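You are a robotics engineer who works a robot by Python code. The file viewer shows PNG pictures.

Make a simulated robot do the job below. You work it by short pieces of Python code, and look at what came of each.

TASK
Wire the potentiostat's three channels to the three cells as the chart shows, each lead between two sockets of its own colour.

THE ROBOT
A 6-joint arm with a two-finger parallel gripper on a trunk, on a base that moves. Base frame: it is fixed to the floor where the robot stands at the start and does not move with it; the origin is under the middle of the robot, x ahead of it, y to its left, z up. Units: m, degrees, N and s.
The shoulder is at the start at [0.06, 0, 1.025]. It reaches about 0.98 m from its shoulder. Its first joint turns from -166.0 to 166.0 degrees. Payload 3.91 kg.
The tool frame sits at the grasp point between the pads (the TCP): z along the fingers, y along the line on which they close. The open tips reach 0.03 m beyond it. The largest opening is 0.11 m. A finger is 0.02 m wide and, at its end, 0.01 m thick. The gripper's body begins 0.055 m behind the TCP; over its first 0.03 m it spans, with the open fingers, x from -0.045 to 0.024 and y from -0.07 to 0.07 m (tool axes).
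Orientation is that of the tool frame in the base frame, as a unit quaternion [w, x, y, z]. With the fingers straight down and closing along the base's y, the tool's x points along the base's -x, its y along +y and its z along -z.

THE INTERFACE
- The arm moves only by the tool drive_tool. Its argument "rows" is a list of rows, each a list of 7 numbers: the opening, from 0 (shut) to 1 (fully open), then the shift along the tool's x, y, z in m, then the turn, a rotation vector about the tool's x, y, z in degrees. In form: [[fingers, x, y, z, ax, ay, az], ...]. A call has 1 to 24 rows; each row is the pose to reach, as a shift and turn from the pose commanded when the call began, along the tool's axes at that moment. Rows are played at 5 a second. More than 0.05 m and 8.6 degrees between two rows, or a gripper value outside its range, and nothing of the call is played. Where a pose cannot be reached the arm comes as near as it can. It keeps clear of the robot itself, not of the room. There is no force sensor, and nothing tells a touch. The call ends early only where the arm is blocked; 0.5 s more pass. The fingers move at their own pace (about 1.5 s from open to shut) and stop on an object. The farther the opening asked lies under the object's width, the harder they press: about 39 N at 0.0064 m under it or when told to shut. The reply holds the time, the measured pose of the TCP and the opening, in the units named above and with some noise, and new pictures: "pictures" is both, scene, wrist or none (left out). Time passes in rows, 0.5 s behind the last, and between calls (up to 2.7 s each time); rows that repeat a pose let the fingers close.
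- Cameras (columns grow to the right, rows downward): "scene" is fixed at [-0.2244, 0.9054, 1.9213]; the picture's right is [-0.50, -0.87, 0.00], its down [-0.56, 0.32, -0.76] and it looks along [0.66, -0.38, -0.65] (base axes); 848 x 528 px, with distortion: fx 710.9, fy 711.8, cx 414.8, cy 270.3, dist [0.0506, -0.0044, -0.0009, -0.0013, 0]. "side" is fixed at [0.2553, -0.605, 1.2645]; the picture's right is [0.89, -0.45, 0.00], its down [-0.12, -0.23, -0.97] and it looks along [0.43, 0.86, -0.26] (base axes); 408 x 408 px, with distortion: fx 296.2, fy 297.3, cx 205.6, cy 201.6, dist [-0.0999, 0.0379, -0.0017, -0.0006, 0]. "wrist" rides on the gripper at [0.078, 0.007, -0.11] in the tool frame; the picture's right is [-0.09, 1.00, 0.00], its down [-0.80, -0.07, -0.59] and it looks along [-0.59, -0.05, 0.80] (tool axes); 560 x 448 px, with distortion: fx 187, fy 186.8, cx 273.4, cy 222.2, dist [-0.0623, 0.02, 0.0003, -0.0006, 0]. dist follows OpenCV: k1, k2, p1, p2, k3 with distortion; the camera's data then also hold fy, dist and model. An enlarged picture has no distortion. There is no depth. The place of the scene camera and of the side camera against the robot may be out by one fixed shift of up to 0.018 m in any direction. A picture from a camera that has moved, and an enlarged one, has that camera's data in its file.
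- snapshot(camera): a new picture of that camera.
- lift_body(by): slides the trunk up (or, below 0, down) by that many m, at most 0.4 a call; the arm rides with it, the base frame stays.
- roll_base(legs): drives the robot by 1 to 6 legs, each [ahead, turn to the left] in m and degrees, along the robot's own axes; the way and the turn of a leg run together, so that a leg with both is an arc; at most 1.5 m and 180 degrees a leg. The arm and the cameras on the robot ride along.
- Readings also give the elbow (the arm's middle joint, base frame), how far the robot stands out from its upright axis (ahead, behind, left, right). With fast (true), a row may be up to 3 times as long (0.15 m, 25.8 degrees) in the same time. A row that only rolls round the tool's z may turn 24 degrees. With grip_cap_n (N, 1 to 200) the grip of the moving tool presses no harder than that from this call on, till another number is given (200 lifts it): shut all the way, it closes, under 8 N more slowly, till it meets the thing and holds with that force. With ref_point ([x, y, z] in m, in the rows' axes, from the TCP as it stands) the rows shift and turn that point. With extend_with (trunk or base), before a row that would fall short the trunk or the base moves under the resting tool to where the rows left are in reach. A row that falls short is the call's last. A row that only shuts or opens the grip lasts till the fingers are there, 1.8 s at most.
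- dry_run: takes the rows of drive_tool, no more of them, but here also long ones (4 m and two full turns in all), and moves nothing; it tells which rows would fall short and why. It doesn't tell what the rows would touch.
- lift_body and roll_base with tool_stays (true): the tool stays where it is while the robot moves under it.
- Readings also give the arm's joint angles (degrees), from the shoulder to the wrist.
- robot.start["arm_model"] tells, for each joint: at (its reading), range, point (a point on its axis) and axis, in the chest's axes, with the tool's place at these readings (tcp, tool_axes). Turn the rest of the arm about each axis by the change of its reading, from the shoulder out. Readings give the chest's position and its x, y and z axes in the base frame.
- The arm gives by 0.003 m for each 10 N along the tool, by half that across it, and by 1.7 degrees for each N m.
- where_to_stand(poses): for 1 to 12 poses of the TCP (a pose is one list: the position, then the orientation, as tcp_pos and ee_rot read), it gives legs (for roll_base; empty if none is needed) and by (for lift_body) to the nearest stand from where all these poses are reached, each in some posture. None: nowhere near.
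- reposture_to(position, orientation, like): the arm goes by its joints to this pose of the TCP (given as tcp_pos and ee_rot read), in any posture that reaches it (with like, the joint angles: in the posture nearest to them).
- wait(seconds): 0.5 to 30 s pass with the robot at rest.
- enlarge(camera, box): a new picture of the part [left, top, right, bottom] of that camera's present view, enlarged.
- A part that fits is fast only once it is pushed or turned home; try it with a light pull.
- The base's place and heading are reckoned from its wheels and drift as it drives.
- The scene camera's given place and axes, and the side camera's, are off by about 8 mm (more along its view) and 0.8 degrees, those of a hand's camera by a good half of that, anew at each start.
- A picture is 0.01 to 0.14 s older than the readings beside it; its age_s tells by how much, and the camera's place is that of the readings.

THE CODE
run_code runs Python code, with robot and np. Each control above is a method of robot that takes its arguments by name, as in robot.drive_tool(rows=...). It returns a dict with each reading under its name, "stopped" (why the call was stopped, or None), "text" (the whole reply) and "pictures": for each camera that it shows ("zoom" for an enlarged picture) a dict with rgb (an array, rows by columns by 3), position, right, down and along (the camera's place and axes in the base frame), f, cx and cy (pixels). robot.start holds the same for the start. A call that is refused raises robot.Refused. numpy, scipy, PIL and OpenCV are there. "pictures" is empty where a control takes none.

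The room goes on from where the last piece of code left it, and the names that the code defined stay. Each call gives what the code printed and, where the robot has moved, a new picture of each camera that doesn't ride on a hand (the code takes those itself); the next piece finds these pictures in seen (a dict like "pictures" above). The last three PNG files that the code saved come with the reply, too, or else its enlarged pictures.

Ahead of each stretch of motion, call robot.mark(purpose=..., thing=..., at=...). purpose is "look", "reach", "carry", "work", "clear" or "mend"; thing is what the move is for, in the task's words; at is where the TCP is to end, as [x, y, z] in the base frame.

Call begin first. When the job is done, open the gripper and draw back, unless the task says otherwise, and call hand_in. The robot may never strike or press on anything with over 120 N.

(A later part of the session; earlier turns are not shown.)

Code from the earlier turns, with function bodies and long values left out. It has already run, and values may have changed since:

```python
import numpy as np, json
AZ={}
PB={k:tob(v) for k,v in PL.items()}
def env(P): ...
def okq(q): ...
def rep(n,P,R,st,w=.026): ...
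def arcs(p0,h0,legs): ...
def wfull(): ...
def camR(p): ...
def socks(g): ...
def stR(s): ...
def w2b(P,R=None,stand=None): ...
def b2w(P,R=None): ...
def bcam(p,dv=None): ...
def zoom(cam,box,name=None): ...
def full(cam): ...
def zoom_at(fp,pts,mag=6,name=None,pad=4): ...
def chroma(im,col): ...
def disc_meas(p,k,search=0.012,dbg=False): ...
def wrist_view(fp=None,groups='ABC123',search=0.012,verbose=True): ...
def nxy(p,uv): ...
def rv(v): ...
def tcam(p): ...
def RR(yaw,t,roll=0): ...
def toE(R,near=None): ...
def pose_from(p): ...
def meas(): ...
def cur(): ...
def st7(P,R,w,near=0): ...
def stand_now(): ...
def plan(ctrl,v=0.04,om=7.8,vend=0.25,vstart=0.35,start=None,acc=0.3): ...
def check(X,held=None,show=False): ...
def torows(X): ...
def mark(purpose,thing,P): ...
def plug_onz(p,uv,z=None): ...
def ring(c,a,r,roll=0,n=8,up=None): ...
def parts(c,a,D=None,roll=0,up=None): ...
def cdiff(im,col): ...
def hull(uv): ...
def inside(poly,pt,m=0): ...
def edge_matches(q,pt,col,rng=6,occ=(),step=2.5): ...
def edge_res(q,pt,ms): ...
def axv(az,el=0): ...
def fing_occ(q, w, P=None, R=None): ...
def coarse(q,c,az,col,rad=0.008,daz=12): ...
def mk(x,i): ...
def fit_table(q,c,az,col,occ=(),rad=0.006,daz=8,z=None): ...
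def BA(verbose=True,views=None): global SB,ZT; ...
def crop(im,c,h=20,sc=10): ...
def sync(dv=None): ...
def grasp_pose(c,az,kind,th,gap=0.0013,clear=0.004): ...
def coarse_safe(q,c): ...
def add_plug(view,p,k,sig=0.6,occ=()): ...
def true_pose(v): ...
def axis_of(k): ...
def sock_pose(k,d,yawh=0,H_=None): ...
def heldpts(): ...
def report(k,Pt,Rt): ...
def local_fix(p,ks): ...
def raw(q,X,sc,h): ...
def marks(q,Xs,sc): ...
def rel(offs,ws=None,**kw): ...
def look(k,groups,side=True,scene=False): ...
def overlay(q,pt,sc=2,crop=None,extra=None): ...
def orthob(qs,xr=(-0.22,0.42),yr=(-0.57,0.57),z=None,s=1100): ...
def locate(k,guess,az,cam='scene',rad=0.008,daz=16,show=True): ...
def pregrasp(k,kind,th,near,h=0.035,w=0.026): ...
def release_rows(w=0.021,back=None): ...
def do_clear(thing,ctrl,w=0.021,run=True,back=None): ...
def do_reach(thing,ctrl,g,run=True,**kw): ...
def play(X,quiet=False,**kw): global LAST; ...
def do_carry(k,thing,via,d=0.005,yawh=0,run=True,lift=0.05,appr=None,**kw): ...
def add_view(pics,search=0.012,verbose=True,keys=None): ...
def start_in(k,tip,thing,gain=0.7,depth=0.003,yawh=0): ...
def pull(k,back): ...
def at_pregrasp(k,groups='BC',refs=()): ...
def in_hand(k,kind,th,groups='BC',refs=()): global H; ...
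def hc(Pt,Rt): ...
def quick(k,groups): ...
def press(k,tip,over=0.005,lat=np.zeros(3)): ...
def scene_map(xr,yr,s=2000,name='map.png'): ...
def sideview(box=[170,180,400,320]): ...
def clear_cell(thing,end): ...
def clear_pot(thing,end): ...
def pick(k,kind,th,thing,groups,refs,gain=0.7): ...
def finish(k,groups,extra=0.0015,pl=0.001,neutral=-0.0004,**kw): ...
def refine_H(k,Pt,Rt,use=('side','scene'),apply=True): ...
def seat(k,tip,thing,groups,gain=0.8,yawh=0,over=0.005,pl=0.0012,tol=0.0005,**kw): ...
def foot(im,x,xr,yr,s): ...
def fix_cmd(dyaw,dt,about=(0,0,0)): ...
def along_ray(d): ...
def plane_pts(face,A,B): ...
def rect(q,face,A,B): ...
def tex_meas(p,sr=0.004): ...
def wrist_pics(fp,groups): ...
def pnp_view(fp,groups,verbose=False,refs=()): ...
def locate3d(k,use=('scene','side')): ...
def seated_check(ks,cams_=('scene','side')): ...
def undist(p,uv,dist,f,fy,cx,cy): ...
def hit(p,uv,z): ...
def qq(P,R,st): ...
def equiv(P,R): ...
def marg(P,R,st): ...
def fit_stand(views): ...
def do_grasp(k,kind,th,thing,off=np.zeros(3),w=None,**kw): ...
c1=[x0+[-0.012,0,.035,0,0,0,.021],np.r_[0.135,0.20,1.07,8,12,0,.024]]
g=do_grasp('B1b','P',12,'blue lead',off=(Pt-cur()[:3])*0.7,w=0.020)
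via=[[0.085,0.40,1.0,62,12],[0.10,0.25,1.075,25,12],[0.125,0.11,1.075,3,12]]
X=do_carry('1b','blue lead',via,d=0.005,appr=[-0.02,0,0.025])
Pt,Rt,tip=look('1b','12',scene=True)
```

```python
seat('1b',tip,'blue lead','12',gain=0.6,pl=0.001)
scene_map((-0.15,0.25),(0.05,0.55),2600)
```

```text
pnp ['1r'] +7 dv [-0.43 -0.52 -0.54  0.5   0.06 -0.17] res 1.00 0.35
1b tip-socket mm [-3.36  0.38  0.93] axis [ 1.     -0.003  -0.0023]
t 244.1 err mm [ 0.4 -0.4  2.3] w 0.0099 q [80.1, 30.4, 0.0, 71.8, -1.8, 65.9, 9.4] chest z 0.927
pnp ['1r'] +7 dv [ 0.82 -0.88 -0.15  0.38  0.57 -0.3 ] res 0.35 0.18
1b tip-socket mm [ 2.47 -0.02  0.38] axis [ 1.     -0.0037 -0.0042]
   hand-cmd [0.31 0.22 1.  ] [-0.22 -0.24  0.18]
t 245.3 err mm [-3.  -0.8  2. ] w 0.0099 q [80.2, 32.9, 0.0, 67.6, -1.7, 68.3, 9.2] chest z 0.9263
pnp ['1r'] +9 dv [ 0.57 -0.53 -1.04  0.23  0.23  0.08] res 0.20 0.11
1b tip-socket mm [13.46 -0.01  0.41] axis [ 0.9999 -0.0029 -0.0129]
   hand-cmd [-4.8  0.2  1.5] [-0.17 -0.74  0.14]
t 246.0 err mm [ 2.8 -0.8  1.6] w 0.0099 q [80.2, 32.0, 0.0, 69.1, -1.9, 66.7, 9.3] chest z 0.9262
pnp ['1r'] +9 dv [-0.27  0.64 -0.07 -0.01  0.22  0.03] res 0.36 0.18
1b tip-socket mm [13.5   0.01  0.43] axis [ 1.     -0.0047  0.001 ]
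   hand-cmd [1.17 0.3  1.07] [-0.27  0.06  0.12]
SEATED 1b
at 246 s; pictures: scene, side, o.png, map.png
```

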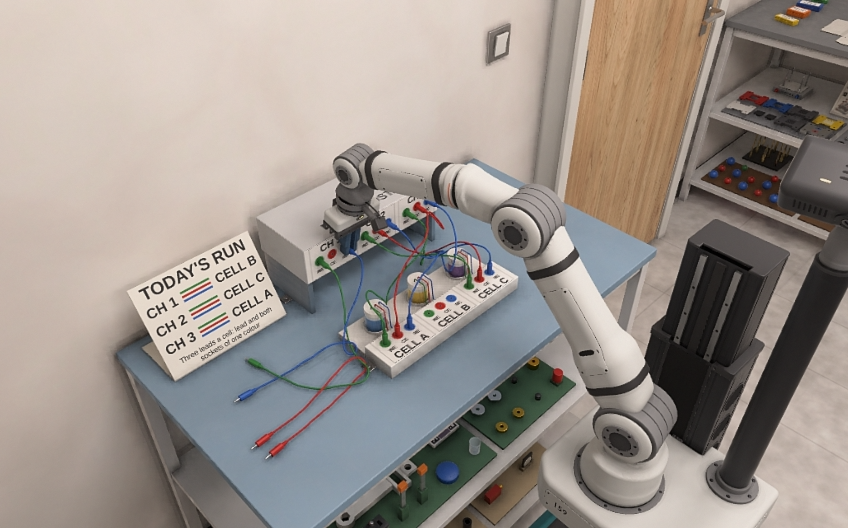

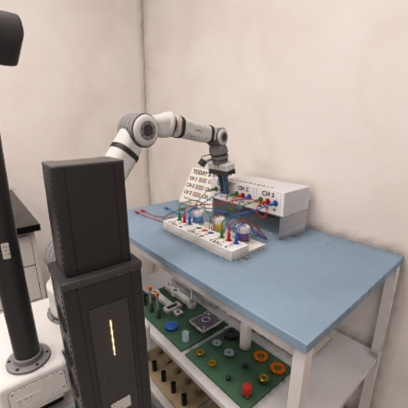

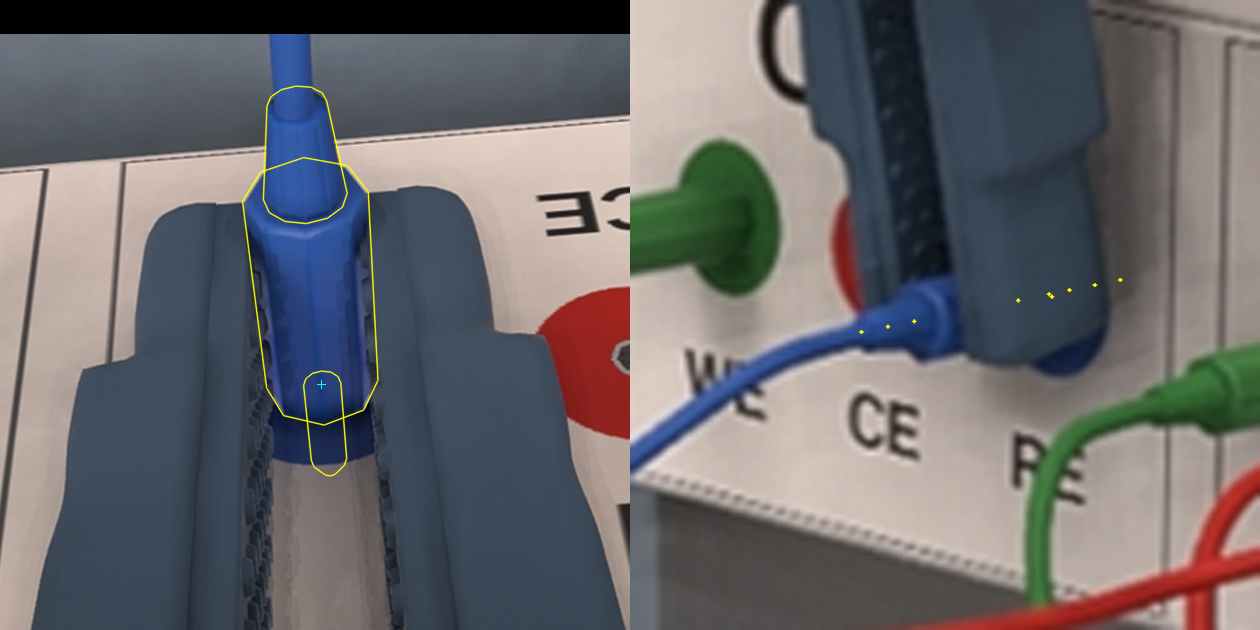

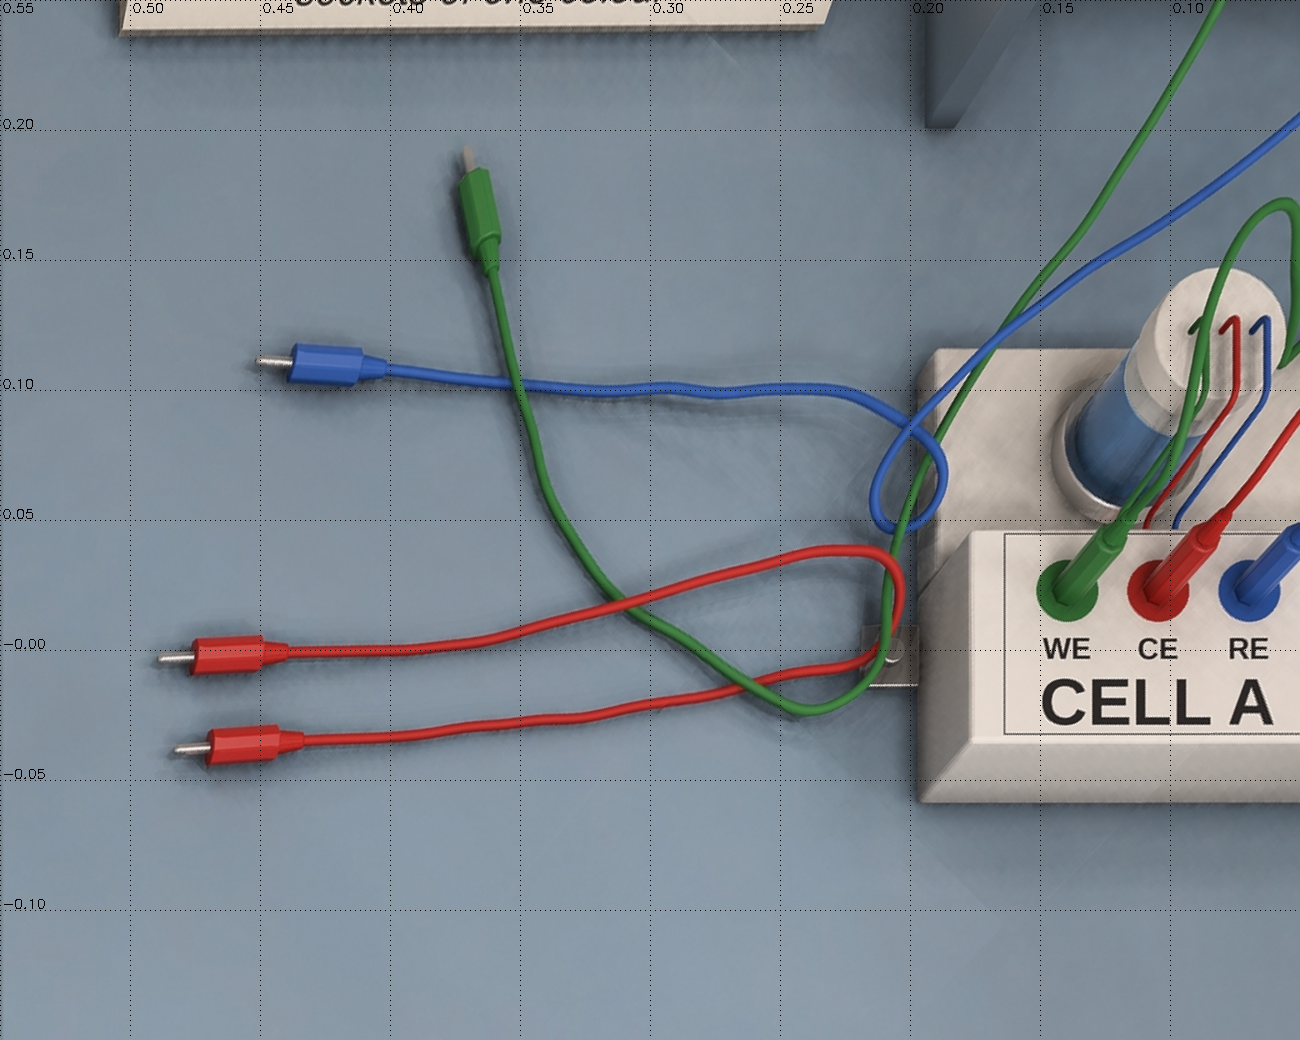

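```python
for k,c,az in [('G1b',(0.169,0.366),11),('B1a',(0.109,0.425),86),('R1a',(-0.002,0.463),92),('R1b',(-0.036,0.457),93)]:
    locate(k,c,az,show=False)
fix_cmd(0,np.array([0.0003,0.0003,0.0005]))
g,pre=pregrasp('R1a','P',12,90,h=0.03,w=0.024); print(g)
x0=cur(); c1=[x0+[-0.012,0,.035,0,0,0,.021],x0+[-0.03,0.004,.07,1,0,0,.024],np.r_[0.115,0.15,1.08,10,12,0,.024]]
do_clear('blue lead',c1)
X=do_reach('red lead',[np.r_[0.04,0.33,1.08,55,12,0,.024],np.r_[pre[:2],1.0,pre[3]-3,12,0,.024],pre+[0,0,.03,0,0,0,0],pre],g,vend=0.15)
Pt,Rt=at_pregrasp('R1a','A',['G1b','B1a','R1b'])
seated_check(['1g','1b'])
```

```text
G1b scene (array([0.168 , 0.3654, 0.8546]), np.float64(11.387982565823544), 77, 0.3110975780532308)
B1a scene (array([0.1097, 0.4253, 0.8546]), np.float64(86.15546260935554), 94, 0.24178184664222385)
R1a scene (array([-0.0018,  0.4631,  0.8546]), np.float64(92.69470836055174), 100, 0.4274659087047477)
R1b scene (array([-0.0363,  0.457 ,  0.8546]), np.float64(94.01448891132377), 101, 0.41874282576220057)
[-0.0014  0.4559  0.8813 92.6947 12.      0.      0.024 ]
rows 7 maxstep [2. 3. 0. 2. 0. 3. 2.] min|q6| 67.0 maxq4 73.0 end [74. 23.  0. 73. -1. 72.  5.]
{'fing': (0.0034, '1b', 0), 'body': (0.0418, 'pot', 0), 'arm': (0.1281, 'pot', 0)}
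t 248.0 err mm [ 1.6 -0.3 -1.5] w 0.0241 q [73.9, 22.9, 0.0, 73.1, -1.0, 72.0, 4.9] chest z 0.9262
rows 14 maxstep [3. 3. 0. 2. 1. 3. 6.] min|q6| 60.0 maxq4 76.0 end [ 47.  37.   0.  76.  11.  60. -56.]
{'fing': (0.0313, 'table', 13), 'body': (0.1115, 'table', 13), 'arm': (0.1976, 'table', 13)}
t 251.2 err mm [1.6 1.9 1.3] w 0.0241 q [47.4, 37.2, 0.0, 75.9, 11.2, 59.5, -56.4] chest z 0.9262
pnp ['B1a', 'R1b'] +0 dv [ 0.52  0.05  0.82 -0.16  0.21  0.03] res 0.25 0.20
R1a (array([-0.0019,  0.463 ,  0.8546]), np.float64(92.88554788641504), 173, 0.54092208485026) shift [-0.1 -0.   0. ]
hand-cmd [1.43 1.09 0.38] [-0.08  0.33 -0.09]
1g stands out mm: ['scene -0.7 (n65)', 'side -2.5 (n22)']
1b stands out mm: ['scene -0.5 (n68)', 'side -1.1 (n21)']
at 251 s; pictures: scene, side, w.png, o.png
```

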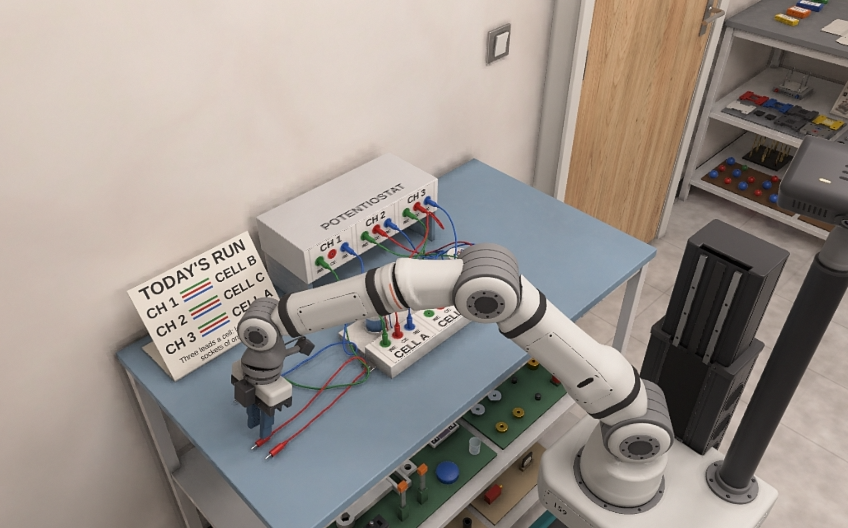

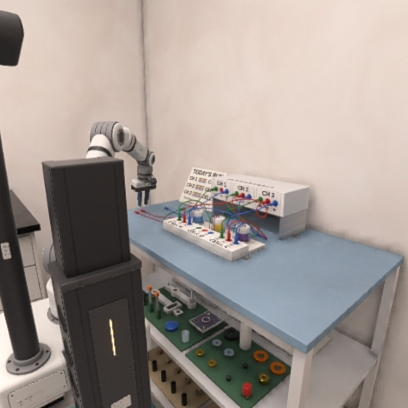

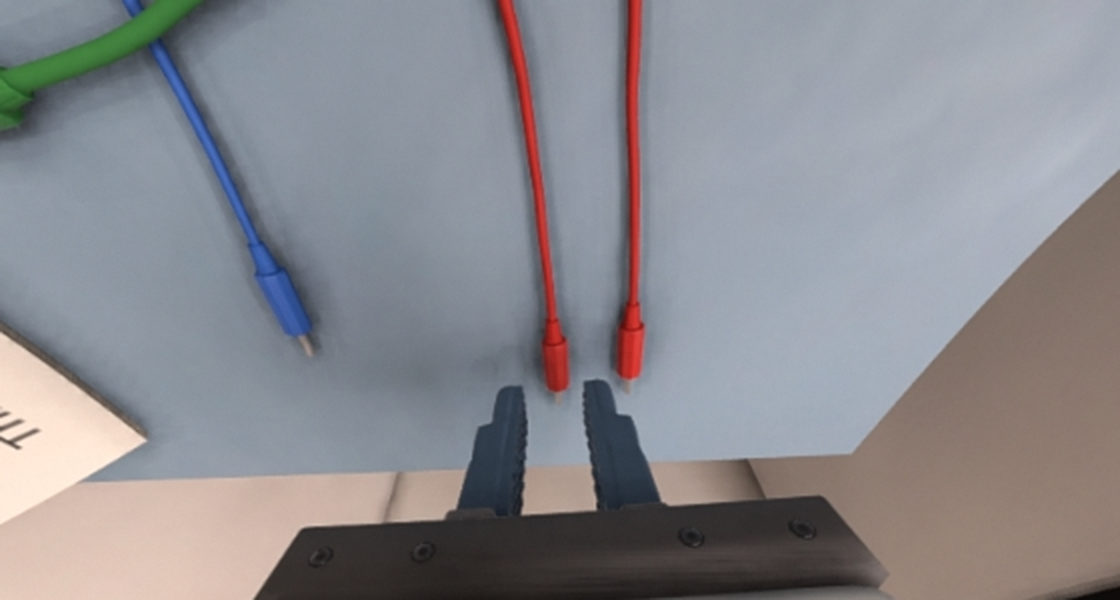

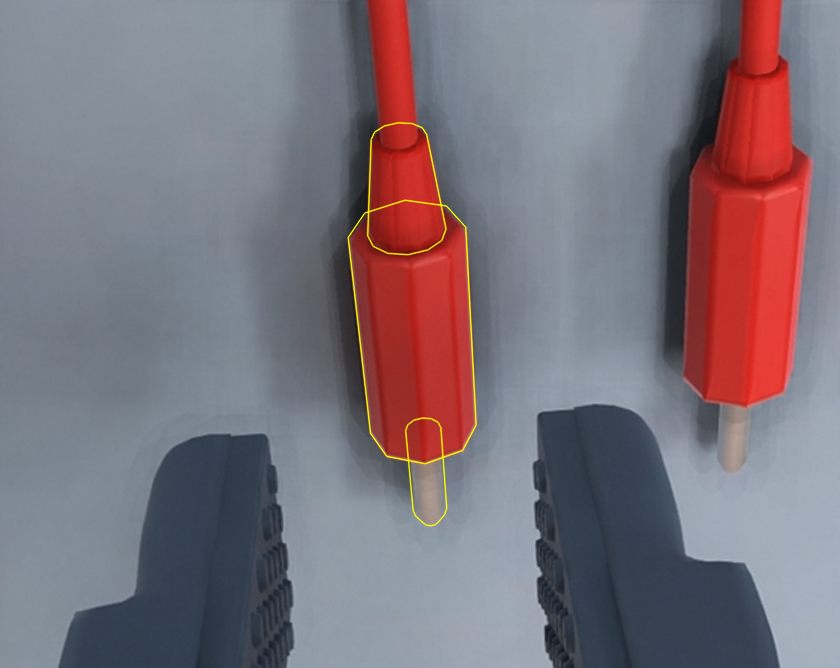

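```python
g=do_grasp('R1a','P',12,'red lead',off=(Pt-cur()[:3])*0.7)
Pt,Rt=in_hand('R1a','P',12,'A',['B1a','R1b'])
via=[[0.015,0.41,0.99,78,12],[0.07,0.27,1.07,35,12],[0.125,0.135,1.075,3,12]]
X=do_carry('1r','red lead',via,d=0.0055,appr=[-0.018,0,0.028],run=False); print(X[:,:4].round(3))
```

```text
t 252.8 err mm [1.1 0.4 1.5] w 0.0098 q [47.4, 38.3, 0.0, 78.8, 11.7, 55.6, -57.9] chest z 0.9262
pnp ['B1a', 'R1b'] +0 dv [-0.57 -0.79  0.32  0.23 -0.21 -0.05] res 0.22 0.09
hand-cmd [0.11 0.03 0.35] [ 0.18  0.23 -0.04]
(array([-0.0027,  0.4627,  0.8546]), np.float64(92.69297241033725), 55, 0.9095102313192699) shift [-0.85 -0.3   0.  ]
H [-1.8  -0.07 27.82] [-0.9773  0.      0.2118] ay -0.0065
rows 17 maxstep [3. 3. 0. 1. 1. 3. 7.] min|q6| 56.0 maxq4 79.0 end [77. 30.  0. 73. -3. 65. 13.]
{'fing': (0.0145, 'table', 0), 'body': (0.0467, 'pot', 16), 'arm': (0.1361, 'pot', 16), 'held': (0.0055, 'pot', 16)}
[[-0.002  0.454  0.894 92.696]
 [-0.     0.45   0.919 91.195]
 [ 0.006  0.434  0.951 86.129]
 [ 0.015  0.41   0.978 78.393]
 [ 0.025  0.385  0.999 70.417]
 [ 0.035  0.359  1.016 62.442]
 [ 0.046  0.332  1.032 54.467]
 [ 0.056  0.305  1.045 46.491]
 [ 0.068  0.277  1.056 38.516]
 [ 0.079  0.247  1.064 30.541]
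 [ 0.092  0.216  1.069 22.565]
 [ 0.106  0.184  1.07  14.59 ]
 [ 0.122  0.151  1.064  6.634]
 [ 0.138  0.131  1.046  1.521]
 [ 0.15   0.126  1.027  0.205]
 [ 0.158  0.125  1.015  0.01 ]
 [ 0.16   0.125  1.011  0.   ]]
at 253 s; pictures: scene, side, o.png
```

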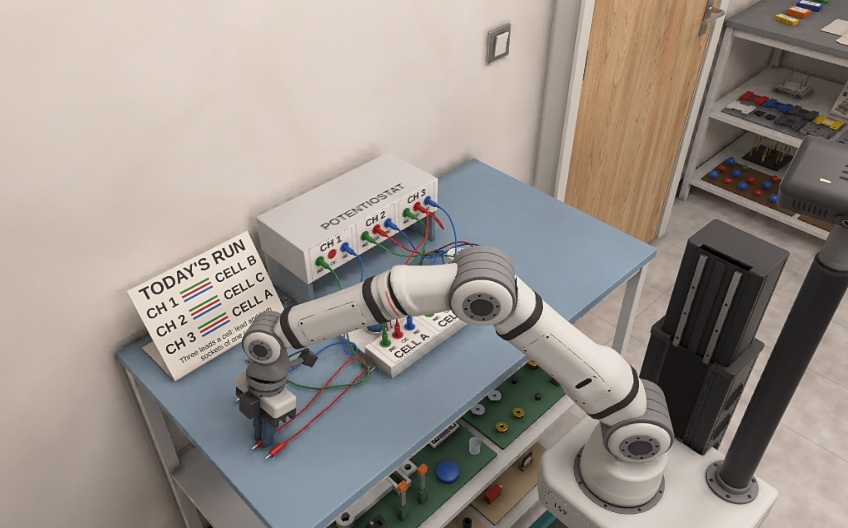

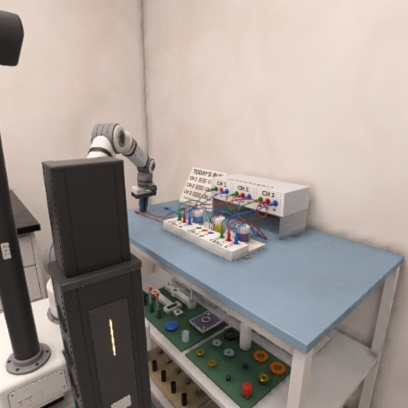

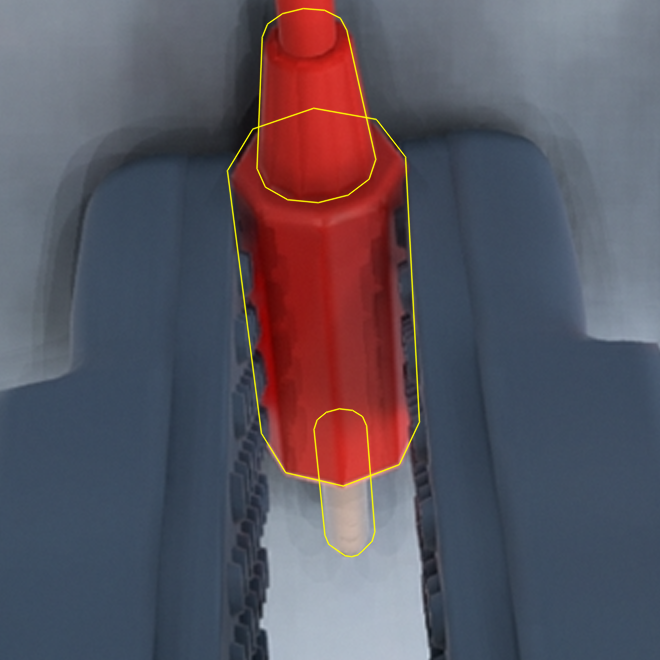

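```python
X=do_carry('1r','red lead',via,d=0.0055,appr=[-0.018,0,0.028])
Pt,Rt,tip=look('1r','12',scene=True); hc(Pt,Rt)
```

```text
rows 17 maxstep [3. 3. 0. 1. 1. 3. 7.] min|q6| 56.0 maxq4 79.0 end [77. 30.  0. 73. -3. 65. 13.]
{'fing': (0.0145, 'table', 0), 'body': (0.0467, 'pot', 16), 'arm': (0.1361, 'pot', 16), 'held': (0.0055, 'pot', 16)}
t 256.6 err mm [ 1.4 -0.4  0.6] w 0.0098 q [76.8, 29.8, 0.0, 72.8, -2.5, 65.5, 12.5] chest z 0.9262
pnp [] +5 dv [-0.25  0.35 -0.93  0.03 -0.79 -0.17] res 0.44 0.23
1r tip-socket mm [-4.97 -0.03 -0.28] axis [ 1.      0.0035 -0.0021]
   hand-cmd [ 0.58 -0.25 -0.21] [ 0.2  -0.12  0.22]
at 257 s; pictures: scene, side, o.png
```

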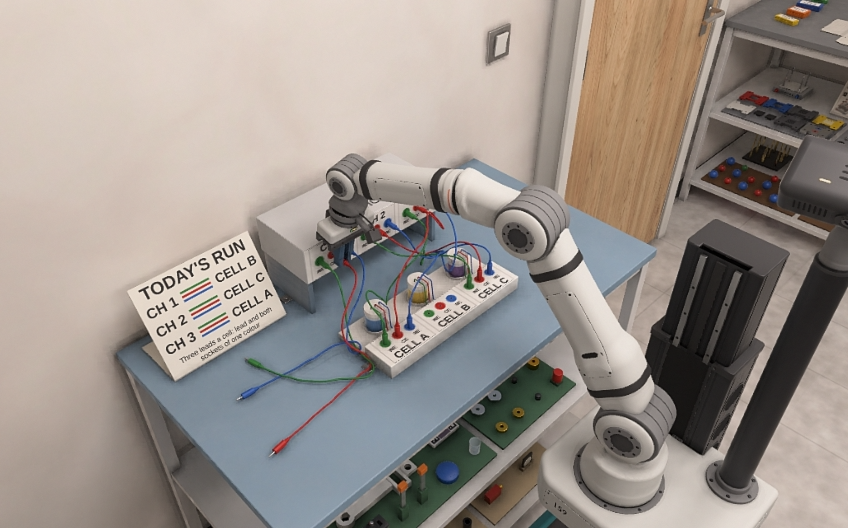

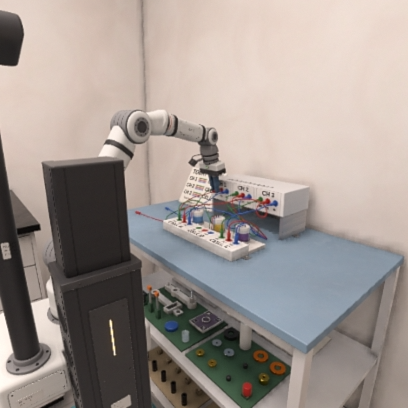

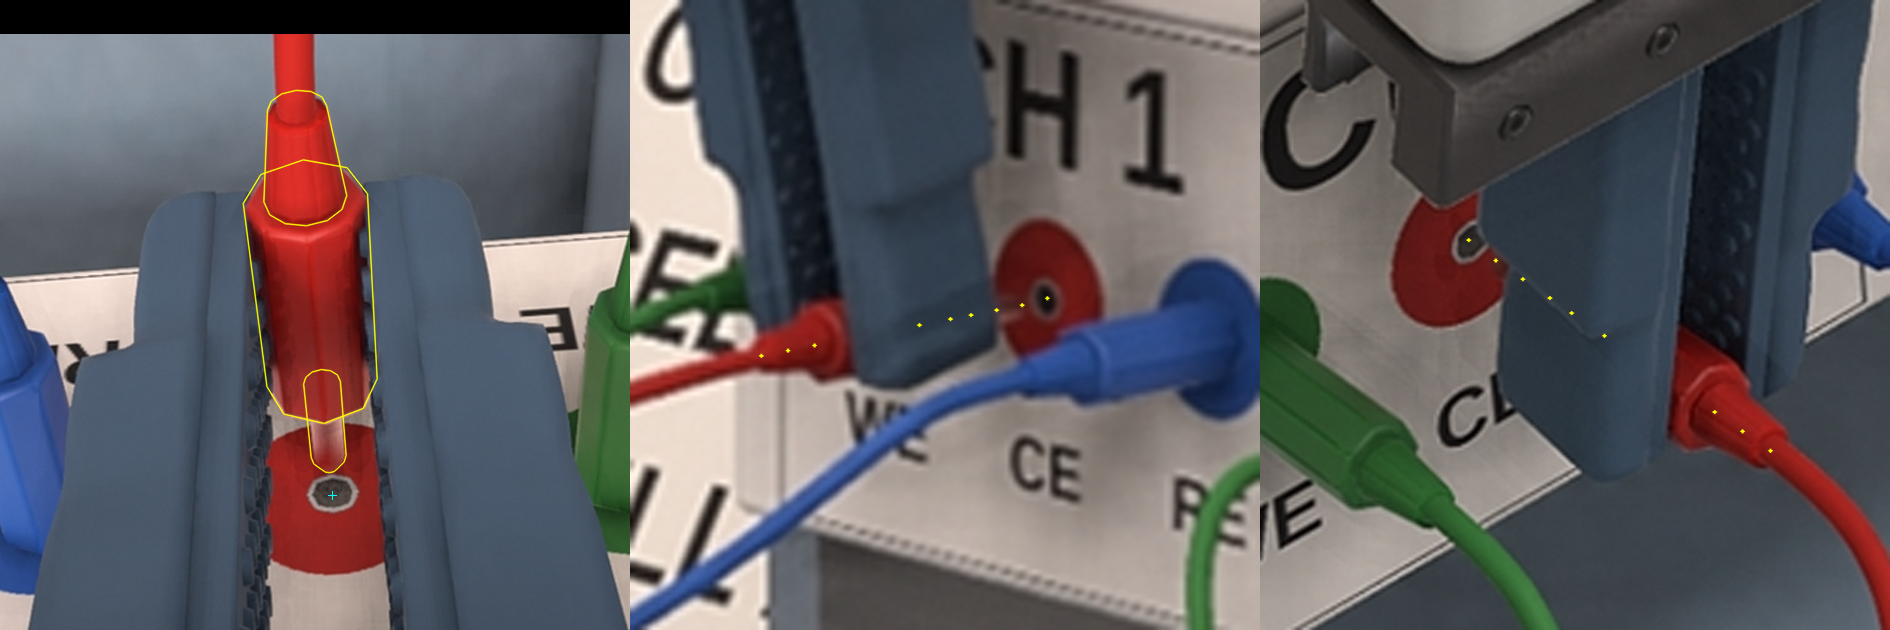

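```python
seat('1r',tip,'red lead','12',gain=0.8,pl=0.001)
scene_map((-0.15,0.25),(0.05,0.55),2600)
```

```text
pnp [] +5 dv [-0.25  0.35 -0.93  0.03 -0.79 -0.17] res 0.44 0.23
1r tip-socket mm [-4.98 -0.03 -0.28] axis [ 1.      0.0035 -0.0021]
t 257.6 err mm [ 0.4 -0.8 -0.2] w 0.0098 q [76.9, 31.0, 0.0, 70.7, -2.5, 66.4, 12.5] chest z 0.9262
pnp [] +7 dv [ 0.35  0.38 -1.2  -0.03 -0.6  -0.63] res 0.39 0.21
1r tip-socket mm [2.46 0.11 0.12] axis [ 1.      0.0023 -0.003 ]
   hand-cmd [-0.94 -0.08 -0.  ] [ 0.13 -0.17  0.18]
t 258.9 err mm [-4.4 -1.5 -0.2] w 0.0098 q [77.1, 33.6, 0.0, 66.5, -2.3, 68.8, 12.0] chest z 0.9266
pnp [] +6 dv [-0.37  0.49 -1.15 -0.1  -0.47 -0.23] res 0.38 0.15
1r tip-socket mm [13.86 -0.06 -0.13] axis [ 0.9999  0.0019 -0.015 ]
   hand-cmd [-5.55 -0.15  0.22] [ 0.11 -0.86  0.11]
t 259.6 err mm [ 2.3 -1.5 -0.6] w 0.0098 q [77.1, 32.7, 0.0, 67.9, -2.4, 67.4, 12.1] chest z 0.9266
pnp [] +6 dv [-0.23 -0.11 -0.38  0.05  0.27  0.36] res 0.37 0.22
1r tip-socket mm [13.92 -0.09 -0.24] axis [ 1.      0.0029 -0.0026]
   hand-cmd [ 1.22 -0.23 -0.31] [ 0.16 -0.15  0.15]
SEATED 1r
at 260 s; pictures: scene, side, o.png, map.png
```

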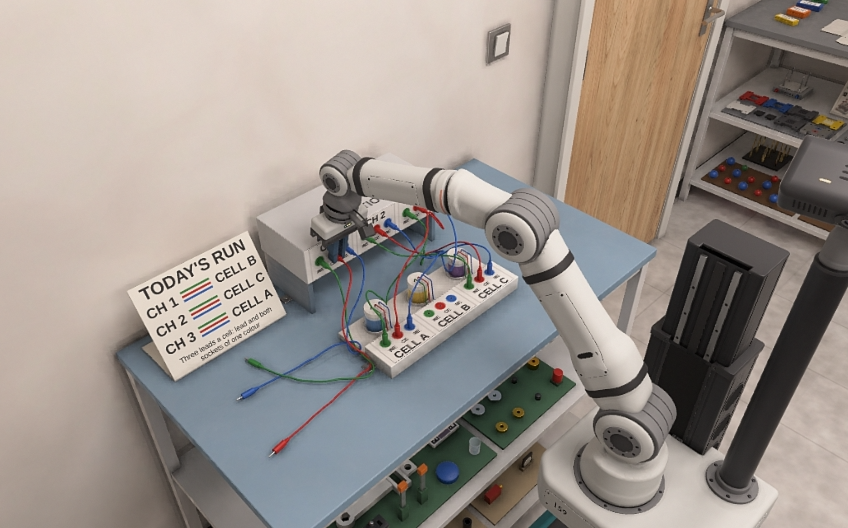

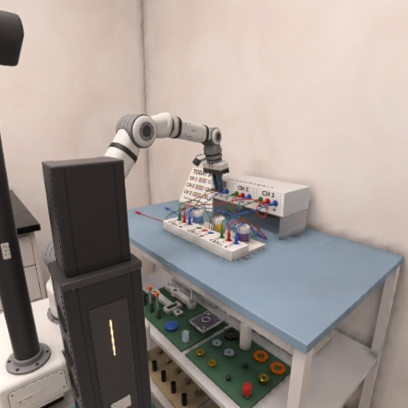

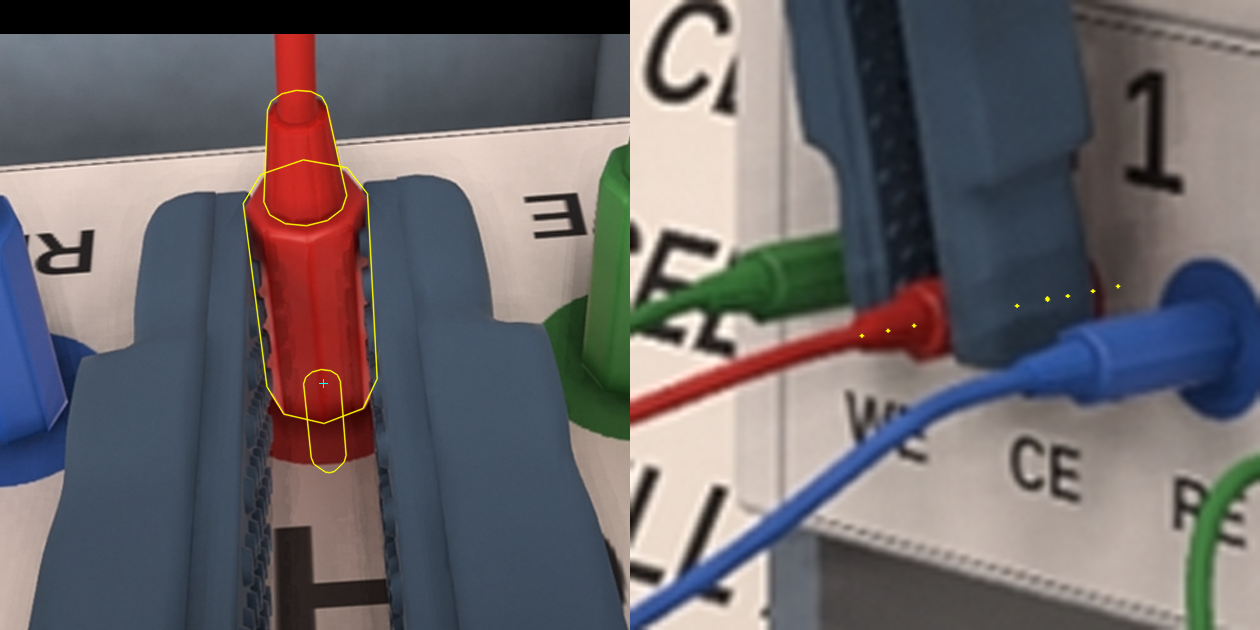

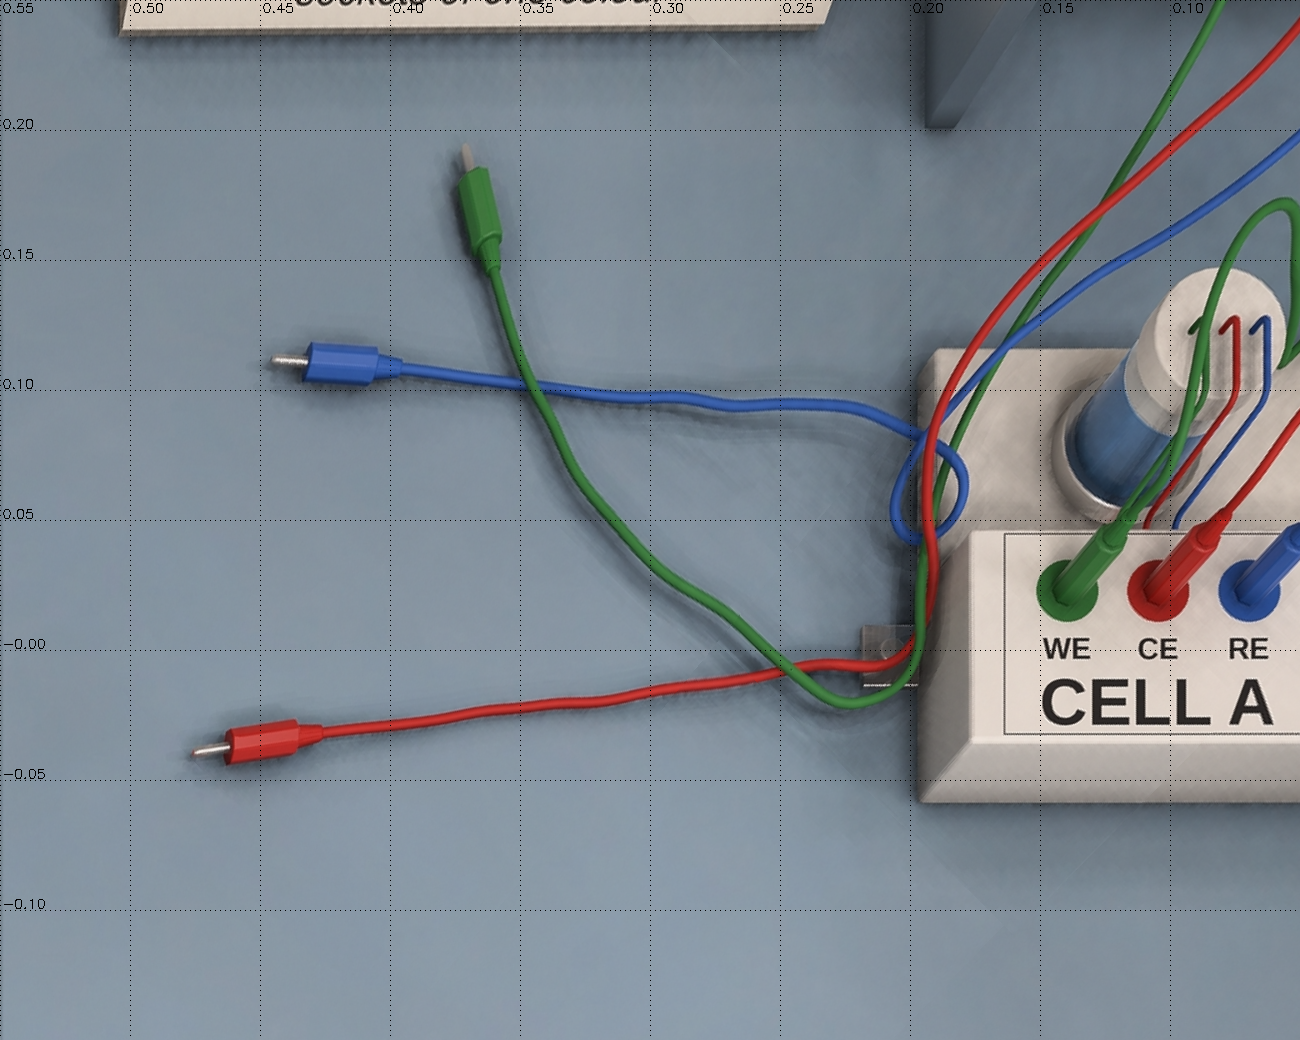

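```python
for k,c,az in [('G1b',(0.168,0.366),12),('B1a',(0.110,0.418),87),('R1b',(-0.036,0.448),98)]:
    locate(k,c,az,show=False)
st=stand_now()
for th in (36,40,43): rep('G1b %d'%th,*grasp_pose(PB['G1b'],AZ['G1b'],'C',th),st)
g,pre=pregrasp('G1b','C',40,190,h=0.03,w=0.026); print(g)
x0=cur(); c1=[x0+[-0.012,0,.035,0,0,0,.021],x0+[-0.03,0.004,.07,4,0,0,.026],np.r_[0.12,0.16,1.08,22,9,0,.026]]
do_clear('red lead',c1,run=False)
X=plan([np.r_[0.09,0.25,1.08,90,0,0,.026],np.r_[0.11,0.34,1.03,160,-20,0,.026],pre+[-0.005,0,.04,-4,3,0,0],pre],start=c1[-1],om=8.3,vstart=0.5,vend=0.15); check(X,show=True)
```

```text
G1b scene (array([0.1684, 0.3654, 0.8546]), np.float64(12.58652151017678), 77, 0.31722730335174976)
B1a scene (array([0.11  , 0.4193, 0.8546]), np.float64(86.05285559896303), 92, 0.2530454134557793)
R1b scene (array([-0.0353,  0.4497,  0.8546]), np.float64(98.51254129948379), 99, 0.35604940746492497)
G1b 36 (array([  55,   38,   86,  -30,   25, -135]), True) {'fing': (0.0013, 'table'), 'body': (0.0495, 'table'), 'arm': (0.1323, 'table')}
G1b 40 (array([  54,   37,   89,  -41,   21, -124]), True) {'fing': (0.0013, 'table'), 'body': (0.0439, 'table'), 'arm': (0.1227, 'table')}
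G1b 43 (array([  54,   37,   91,  -53,   19, -112]), True) {'fing': (0.0013, 'table'), 'body': (0.0396, 'table'), 'arm': (0.115, 'table')}
[  0.1506   0.3614   0.8793 192.5865 -40.       0.       0.026 ]
rows 8 maxstep [1. 2. 0. 1. 1. 3. 6.] min|q6| 67.0 maxq4 69.0 end [74. 26.  0. 69.  1. 77. -7.]
{'fing': (0.0034, '1r', 1), 'body': (0.043, 'pot', 0), 'arm': (0.1294, 'pot', 0)}
[ 0.118  0.165  1.08  25.984  8.467  0.     0.026] [ 73.  26.   0.  68.   2.  78. -11.]
[ 0.116  0.174  1.08  32.354  7.587  0.     0.026] [ 73.  26.   0.  67.   2.  79. -17.]
[ 0.113  0.184  1.079 40.31   6.438  0.     0.026] [ 72.  27.   0.  66.   3.  81. -24.]
[ 0.11   0.195  1.079 48.258  5.232  0.     0.026] [ 71.  28.   0.  64.   3.  83. -31.]
[ 0.107  0.205  1.078 56.195  3.963  0.     0.026] [ 70.  29.   0.  63.   2.  85. -37.]
[ 0.105  0.216  1.076 64.122  2.624  0.     0.026] [ 69.  30.   0.  61.   2.  87. -44.]
[ 0.103  0.226  1.074 72.035  1.21   0.     0.026] [ 67.  32.   0.  59.   1.  88. -51.]
[ 0.102  0.236  1.072 79.933 -0.287  0.     0.026] [ 66.  33.   0.  58.  -0.  90. -57.]
[ 0.101  0.246  1.07  87.813 -1.876  0.     0.026] [ 65.  34.   0.  57.  -2.  91. -64.]
[ 0.101  0.257  1.066 95.672 -3.566  0.     0.026] [ 63.  35.   0.  56.  -3.  91. -70.]
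[  0.101   0.267   1.063 103.505  -5.368   0.      0.026] [ 62.  35.   0.  55.  -5.  91. -77.]
[  0.101   0.276   1.058 111.309  -7.296   0.      0.026] [ 60.  36.   0.  55.  -7.  90. -83.]
[  0.102   0.286   1.053 119.078  -9.361   0.      0.026] [ 59.  36.   0.  55.  -9.  89. -89.]
[  0.104   0.296   1.047 126.804 -11.578   0.      0.026] [ 58.  36.   0.  56. -12.  86. -95.]
[  0.107   0.305   1.04  134.482 -13.96    0.      0.026] [  56.   36.    0.   58.  -14.   83. -101.]
[  0.11    0.314   1.032 142.102 -16.518   0.      0.026] [  55.   36.    0.   60.  -16.   79. -106.]
[  0.114   0.323   1.022 149.66  -19.255   0.      0.026] [  54.   35.    0.   63.  -18.   74. -112.]
[  0.118   0.331   1.012 157.152 -22.167   0.      0.026] [  54.   35.    0.   66.  -20.   68. -116.]
[  0.124   0.339   0.999 164.57  -25.265   0.      0.026] [  53.   34.    0.   70.  -22.   62. -121.]
[  0.129   0.346   0.985 171.899 -28.566   0.      0.026] [  53.   34.    0.   74.  -24.   54. -125.]
[  0.136   0.353   0.968 179.118 -32.101   0.      0.026] [  53.   33.    0.   78.  -27.   45. -128.]
[  0.142   0.358   0.949 185.277 -35.413   0.      0.026] [  53.   33.    0.   82.  -29.   37. -131.]
[  0.147   0.36    0.93  189.63  -38.001   0.      0.026] [  54.   34.    0.   85.  -32.   30. -131.]
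[  0.15    0.361   0.915 191.94  -39.531   0.      0.026] [  54.   35.    0.   87.  -35.   25. -130.]
[  0.151   0.361   0.909 192.587 -40.      0.      0.026] [  54.   35.    0.   87.  -36.   24. -129.]
rows 25 maxstep [ 4.  7.  0.  4.  4. 10. 23.] min|q6| 24.0 maxq4 87.0 end [  54.   35.    0.   87.  -36.   24. -129.]
{'fing': (0.0313, 'table', 24), 'body': (0.0739, 'table', 24), 'arm': (0.1527, 'table', 24)}
at 260 s; pictures: 1193_zoom.png, 1195_zoom.png, 1197_zoom.png
```

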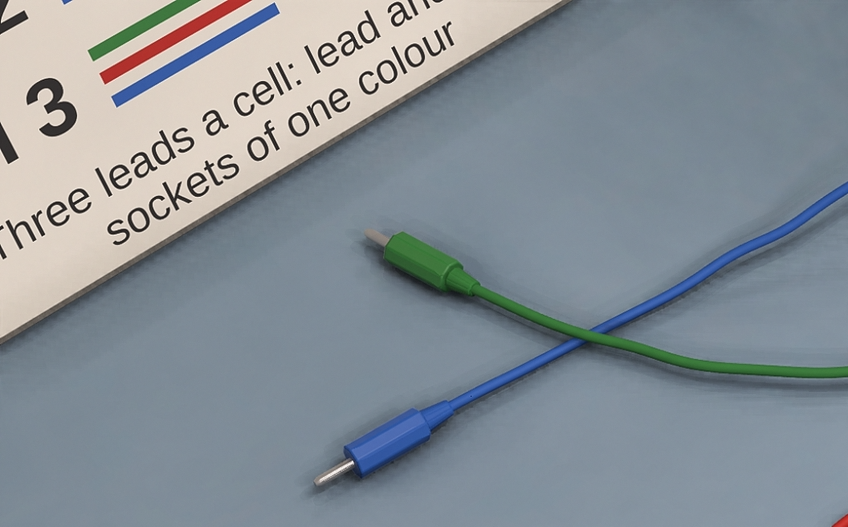

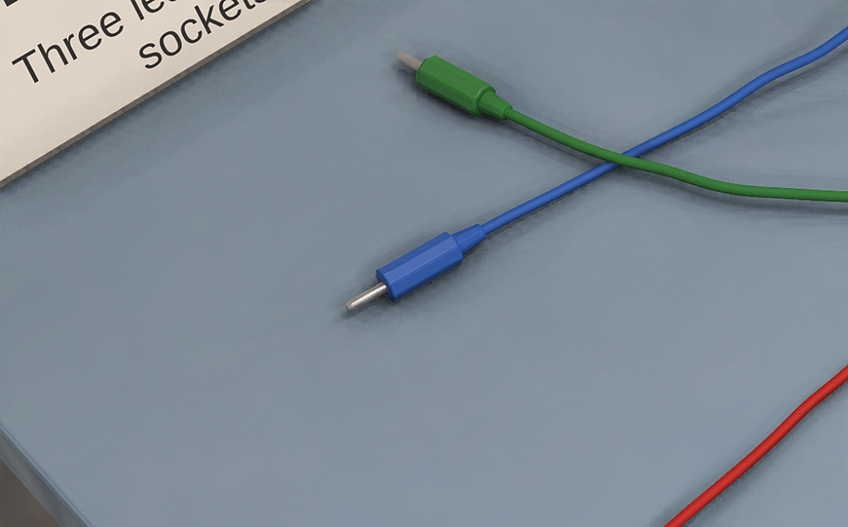

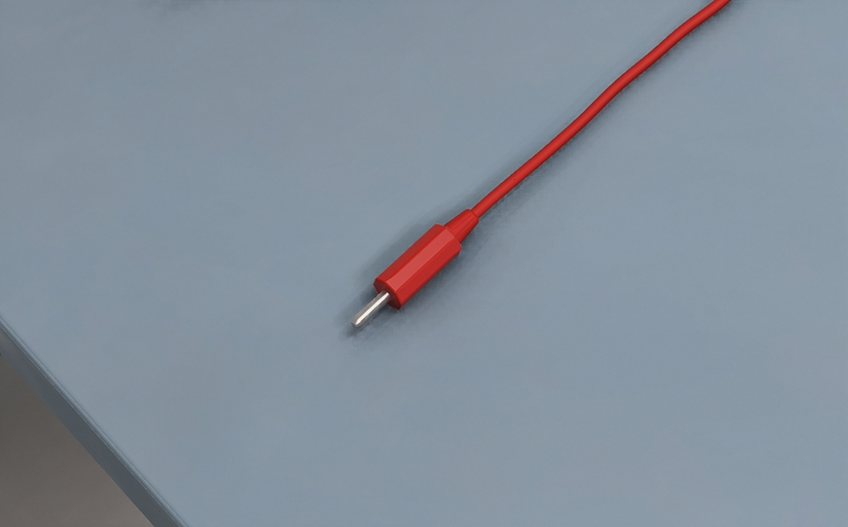

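```python
c1=[x0+[-0.012,0,.035,0,0,0,.021],x0+[-0.03,0.004,.07,6,0,0,.026],np.r_[0.115,0.175,1.08,36,7,0,.026]]
do_clear('red lead',c1)
X=do_reach('green lead',[np.r_[0.09,0.255,1.08,95,0,0,.026],np.r_[0.11,0.34,1.03,160,-20,0,.026],pre+[-0.005,0,.04,-4,3,0,0],pre],g,vend=0.15)
Pt,Rt=at_pregrasp('G1b','1',['B1a','R1b'])
seated_check(['1g','1b','1r'])
```

```text
rows 9 maxstep [1. 2. 0. 1. 1. 3. 7.] min|q6| 67.0 maxq4 69.0 end [ 73.  27.   0.  66.   2.  80. -20.]
{'fing': (0.0034, '1r', 1), 'body': (0.043, 'pot', 0), 'arm': (0.1294, 'pot', 0)}
t 262.1 err mm [ 0.6 -0.2 -1.2] w 0.0245 q [72.9, 26.9, 0.0, 66.5, 2.8, 80.0, -20.5] chest z 0.9266
rows 23 maxstep [1. 1. 0. 4. 3. 9. 7.] min|q6| 24.0 maxq4 87.0 end [  54.   35.    0.   87.  -36.   24. -130.]
{'fing': (0.0313, 'table', 22), 'body': (0.0739, 'table', 22), 'arm': (0.1527, 'table', 22)}
t 267.1 err mm [1.9 1.4 1.6] w 0.0245 q [54.4, 35.1, 0.0, 87.0, -35.9, 24.1, -129.5] chest z 0.9266
pnp [] +0 dv [ 0.5  -0.39  0.24  0.11  0.14 -0.  ] res 0.00 0.00
G1b (array([0.1672, 0.3653, 0.8546]), np.float64(12.970409583986859), 184, 0.4782566104507711) shift [-1.1 -0.   0. ]
hand-cmd [-1.14  0.98  0.19] [-0.22 -0.03 -0.02]
1g stands out mm: ['scene -0.7 (n66)', 'side -2.6 (n14)']
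1b stands out mm: ['scene -0.5 (n68)', 'side -0.8 (n22)']
1r stands out mm: ['scene -0.6 (n67)', 'side -1.3 (n21)']
at 267 s; pictures: scene, side, w.png, o.png
```

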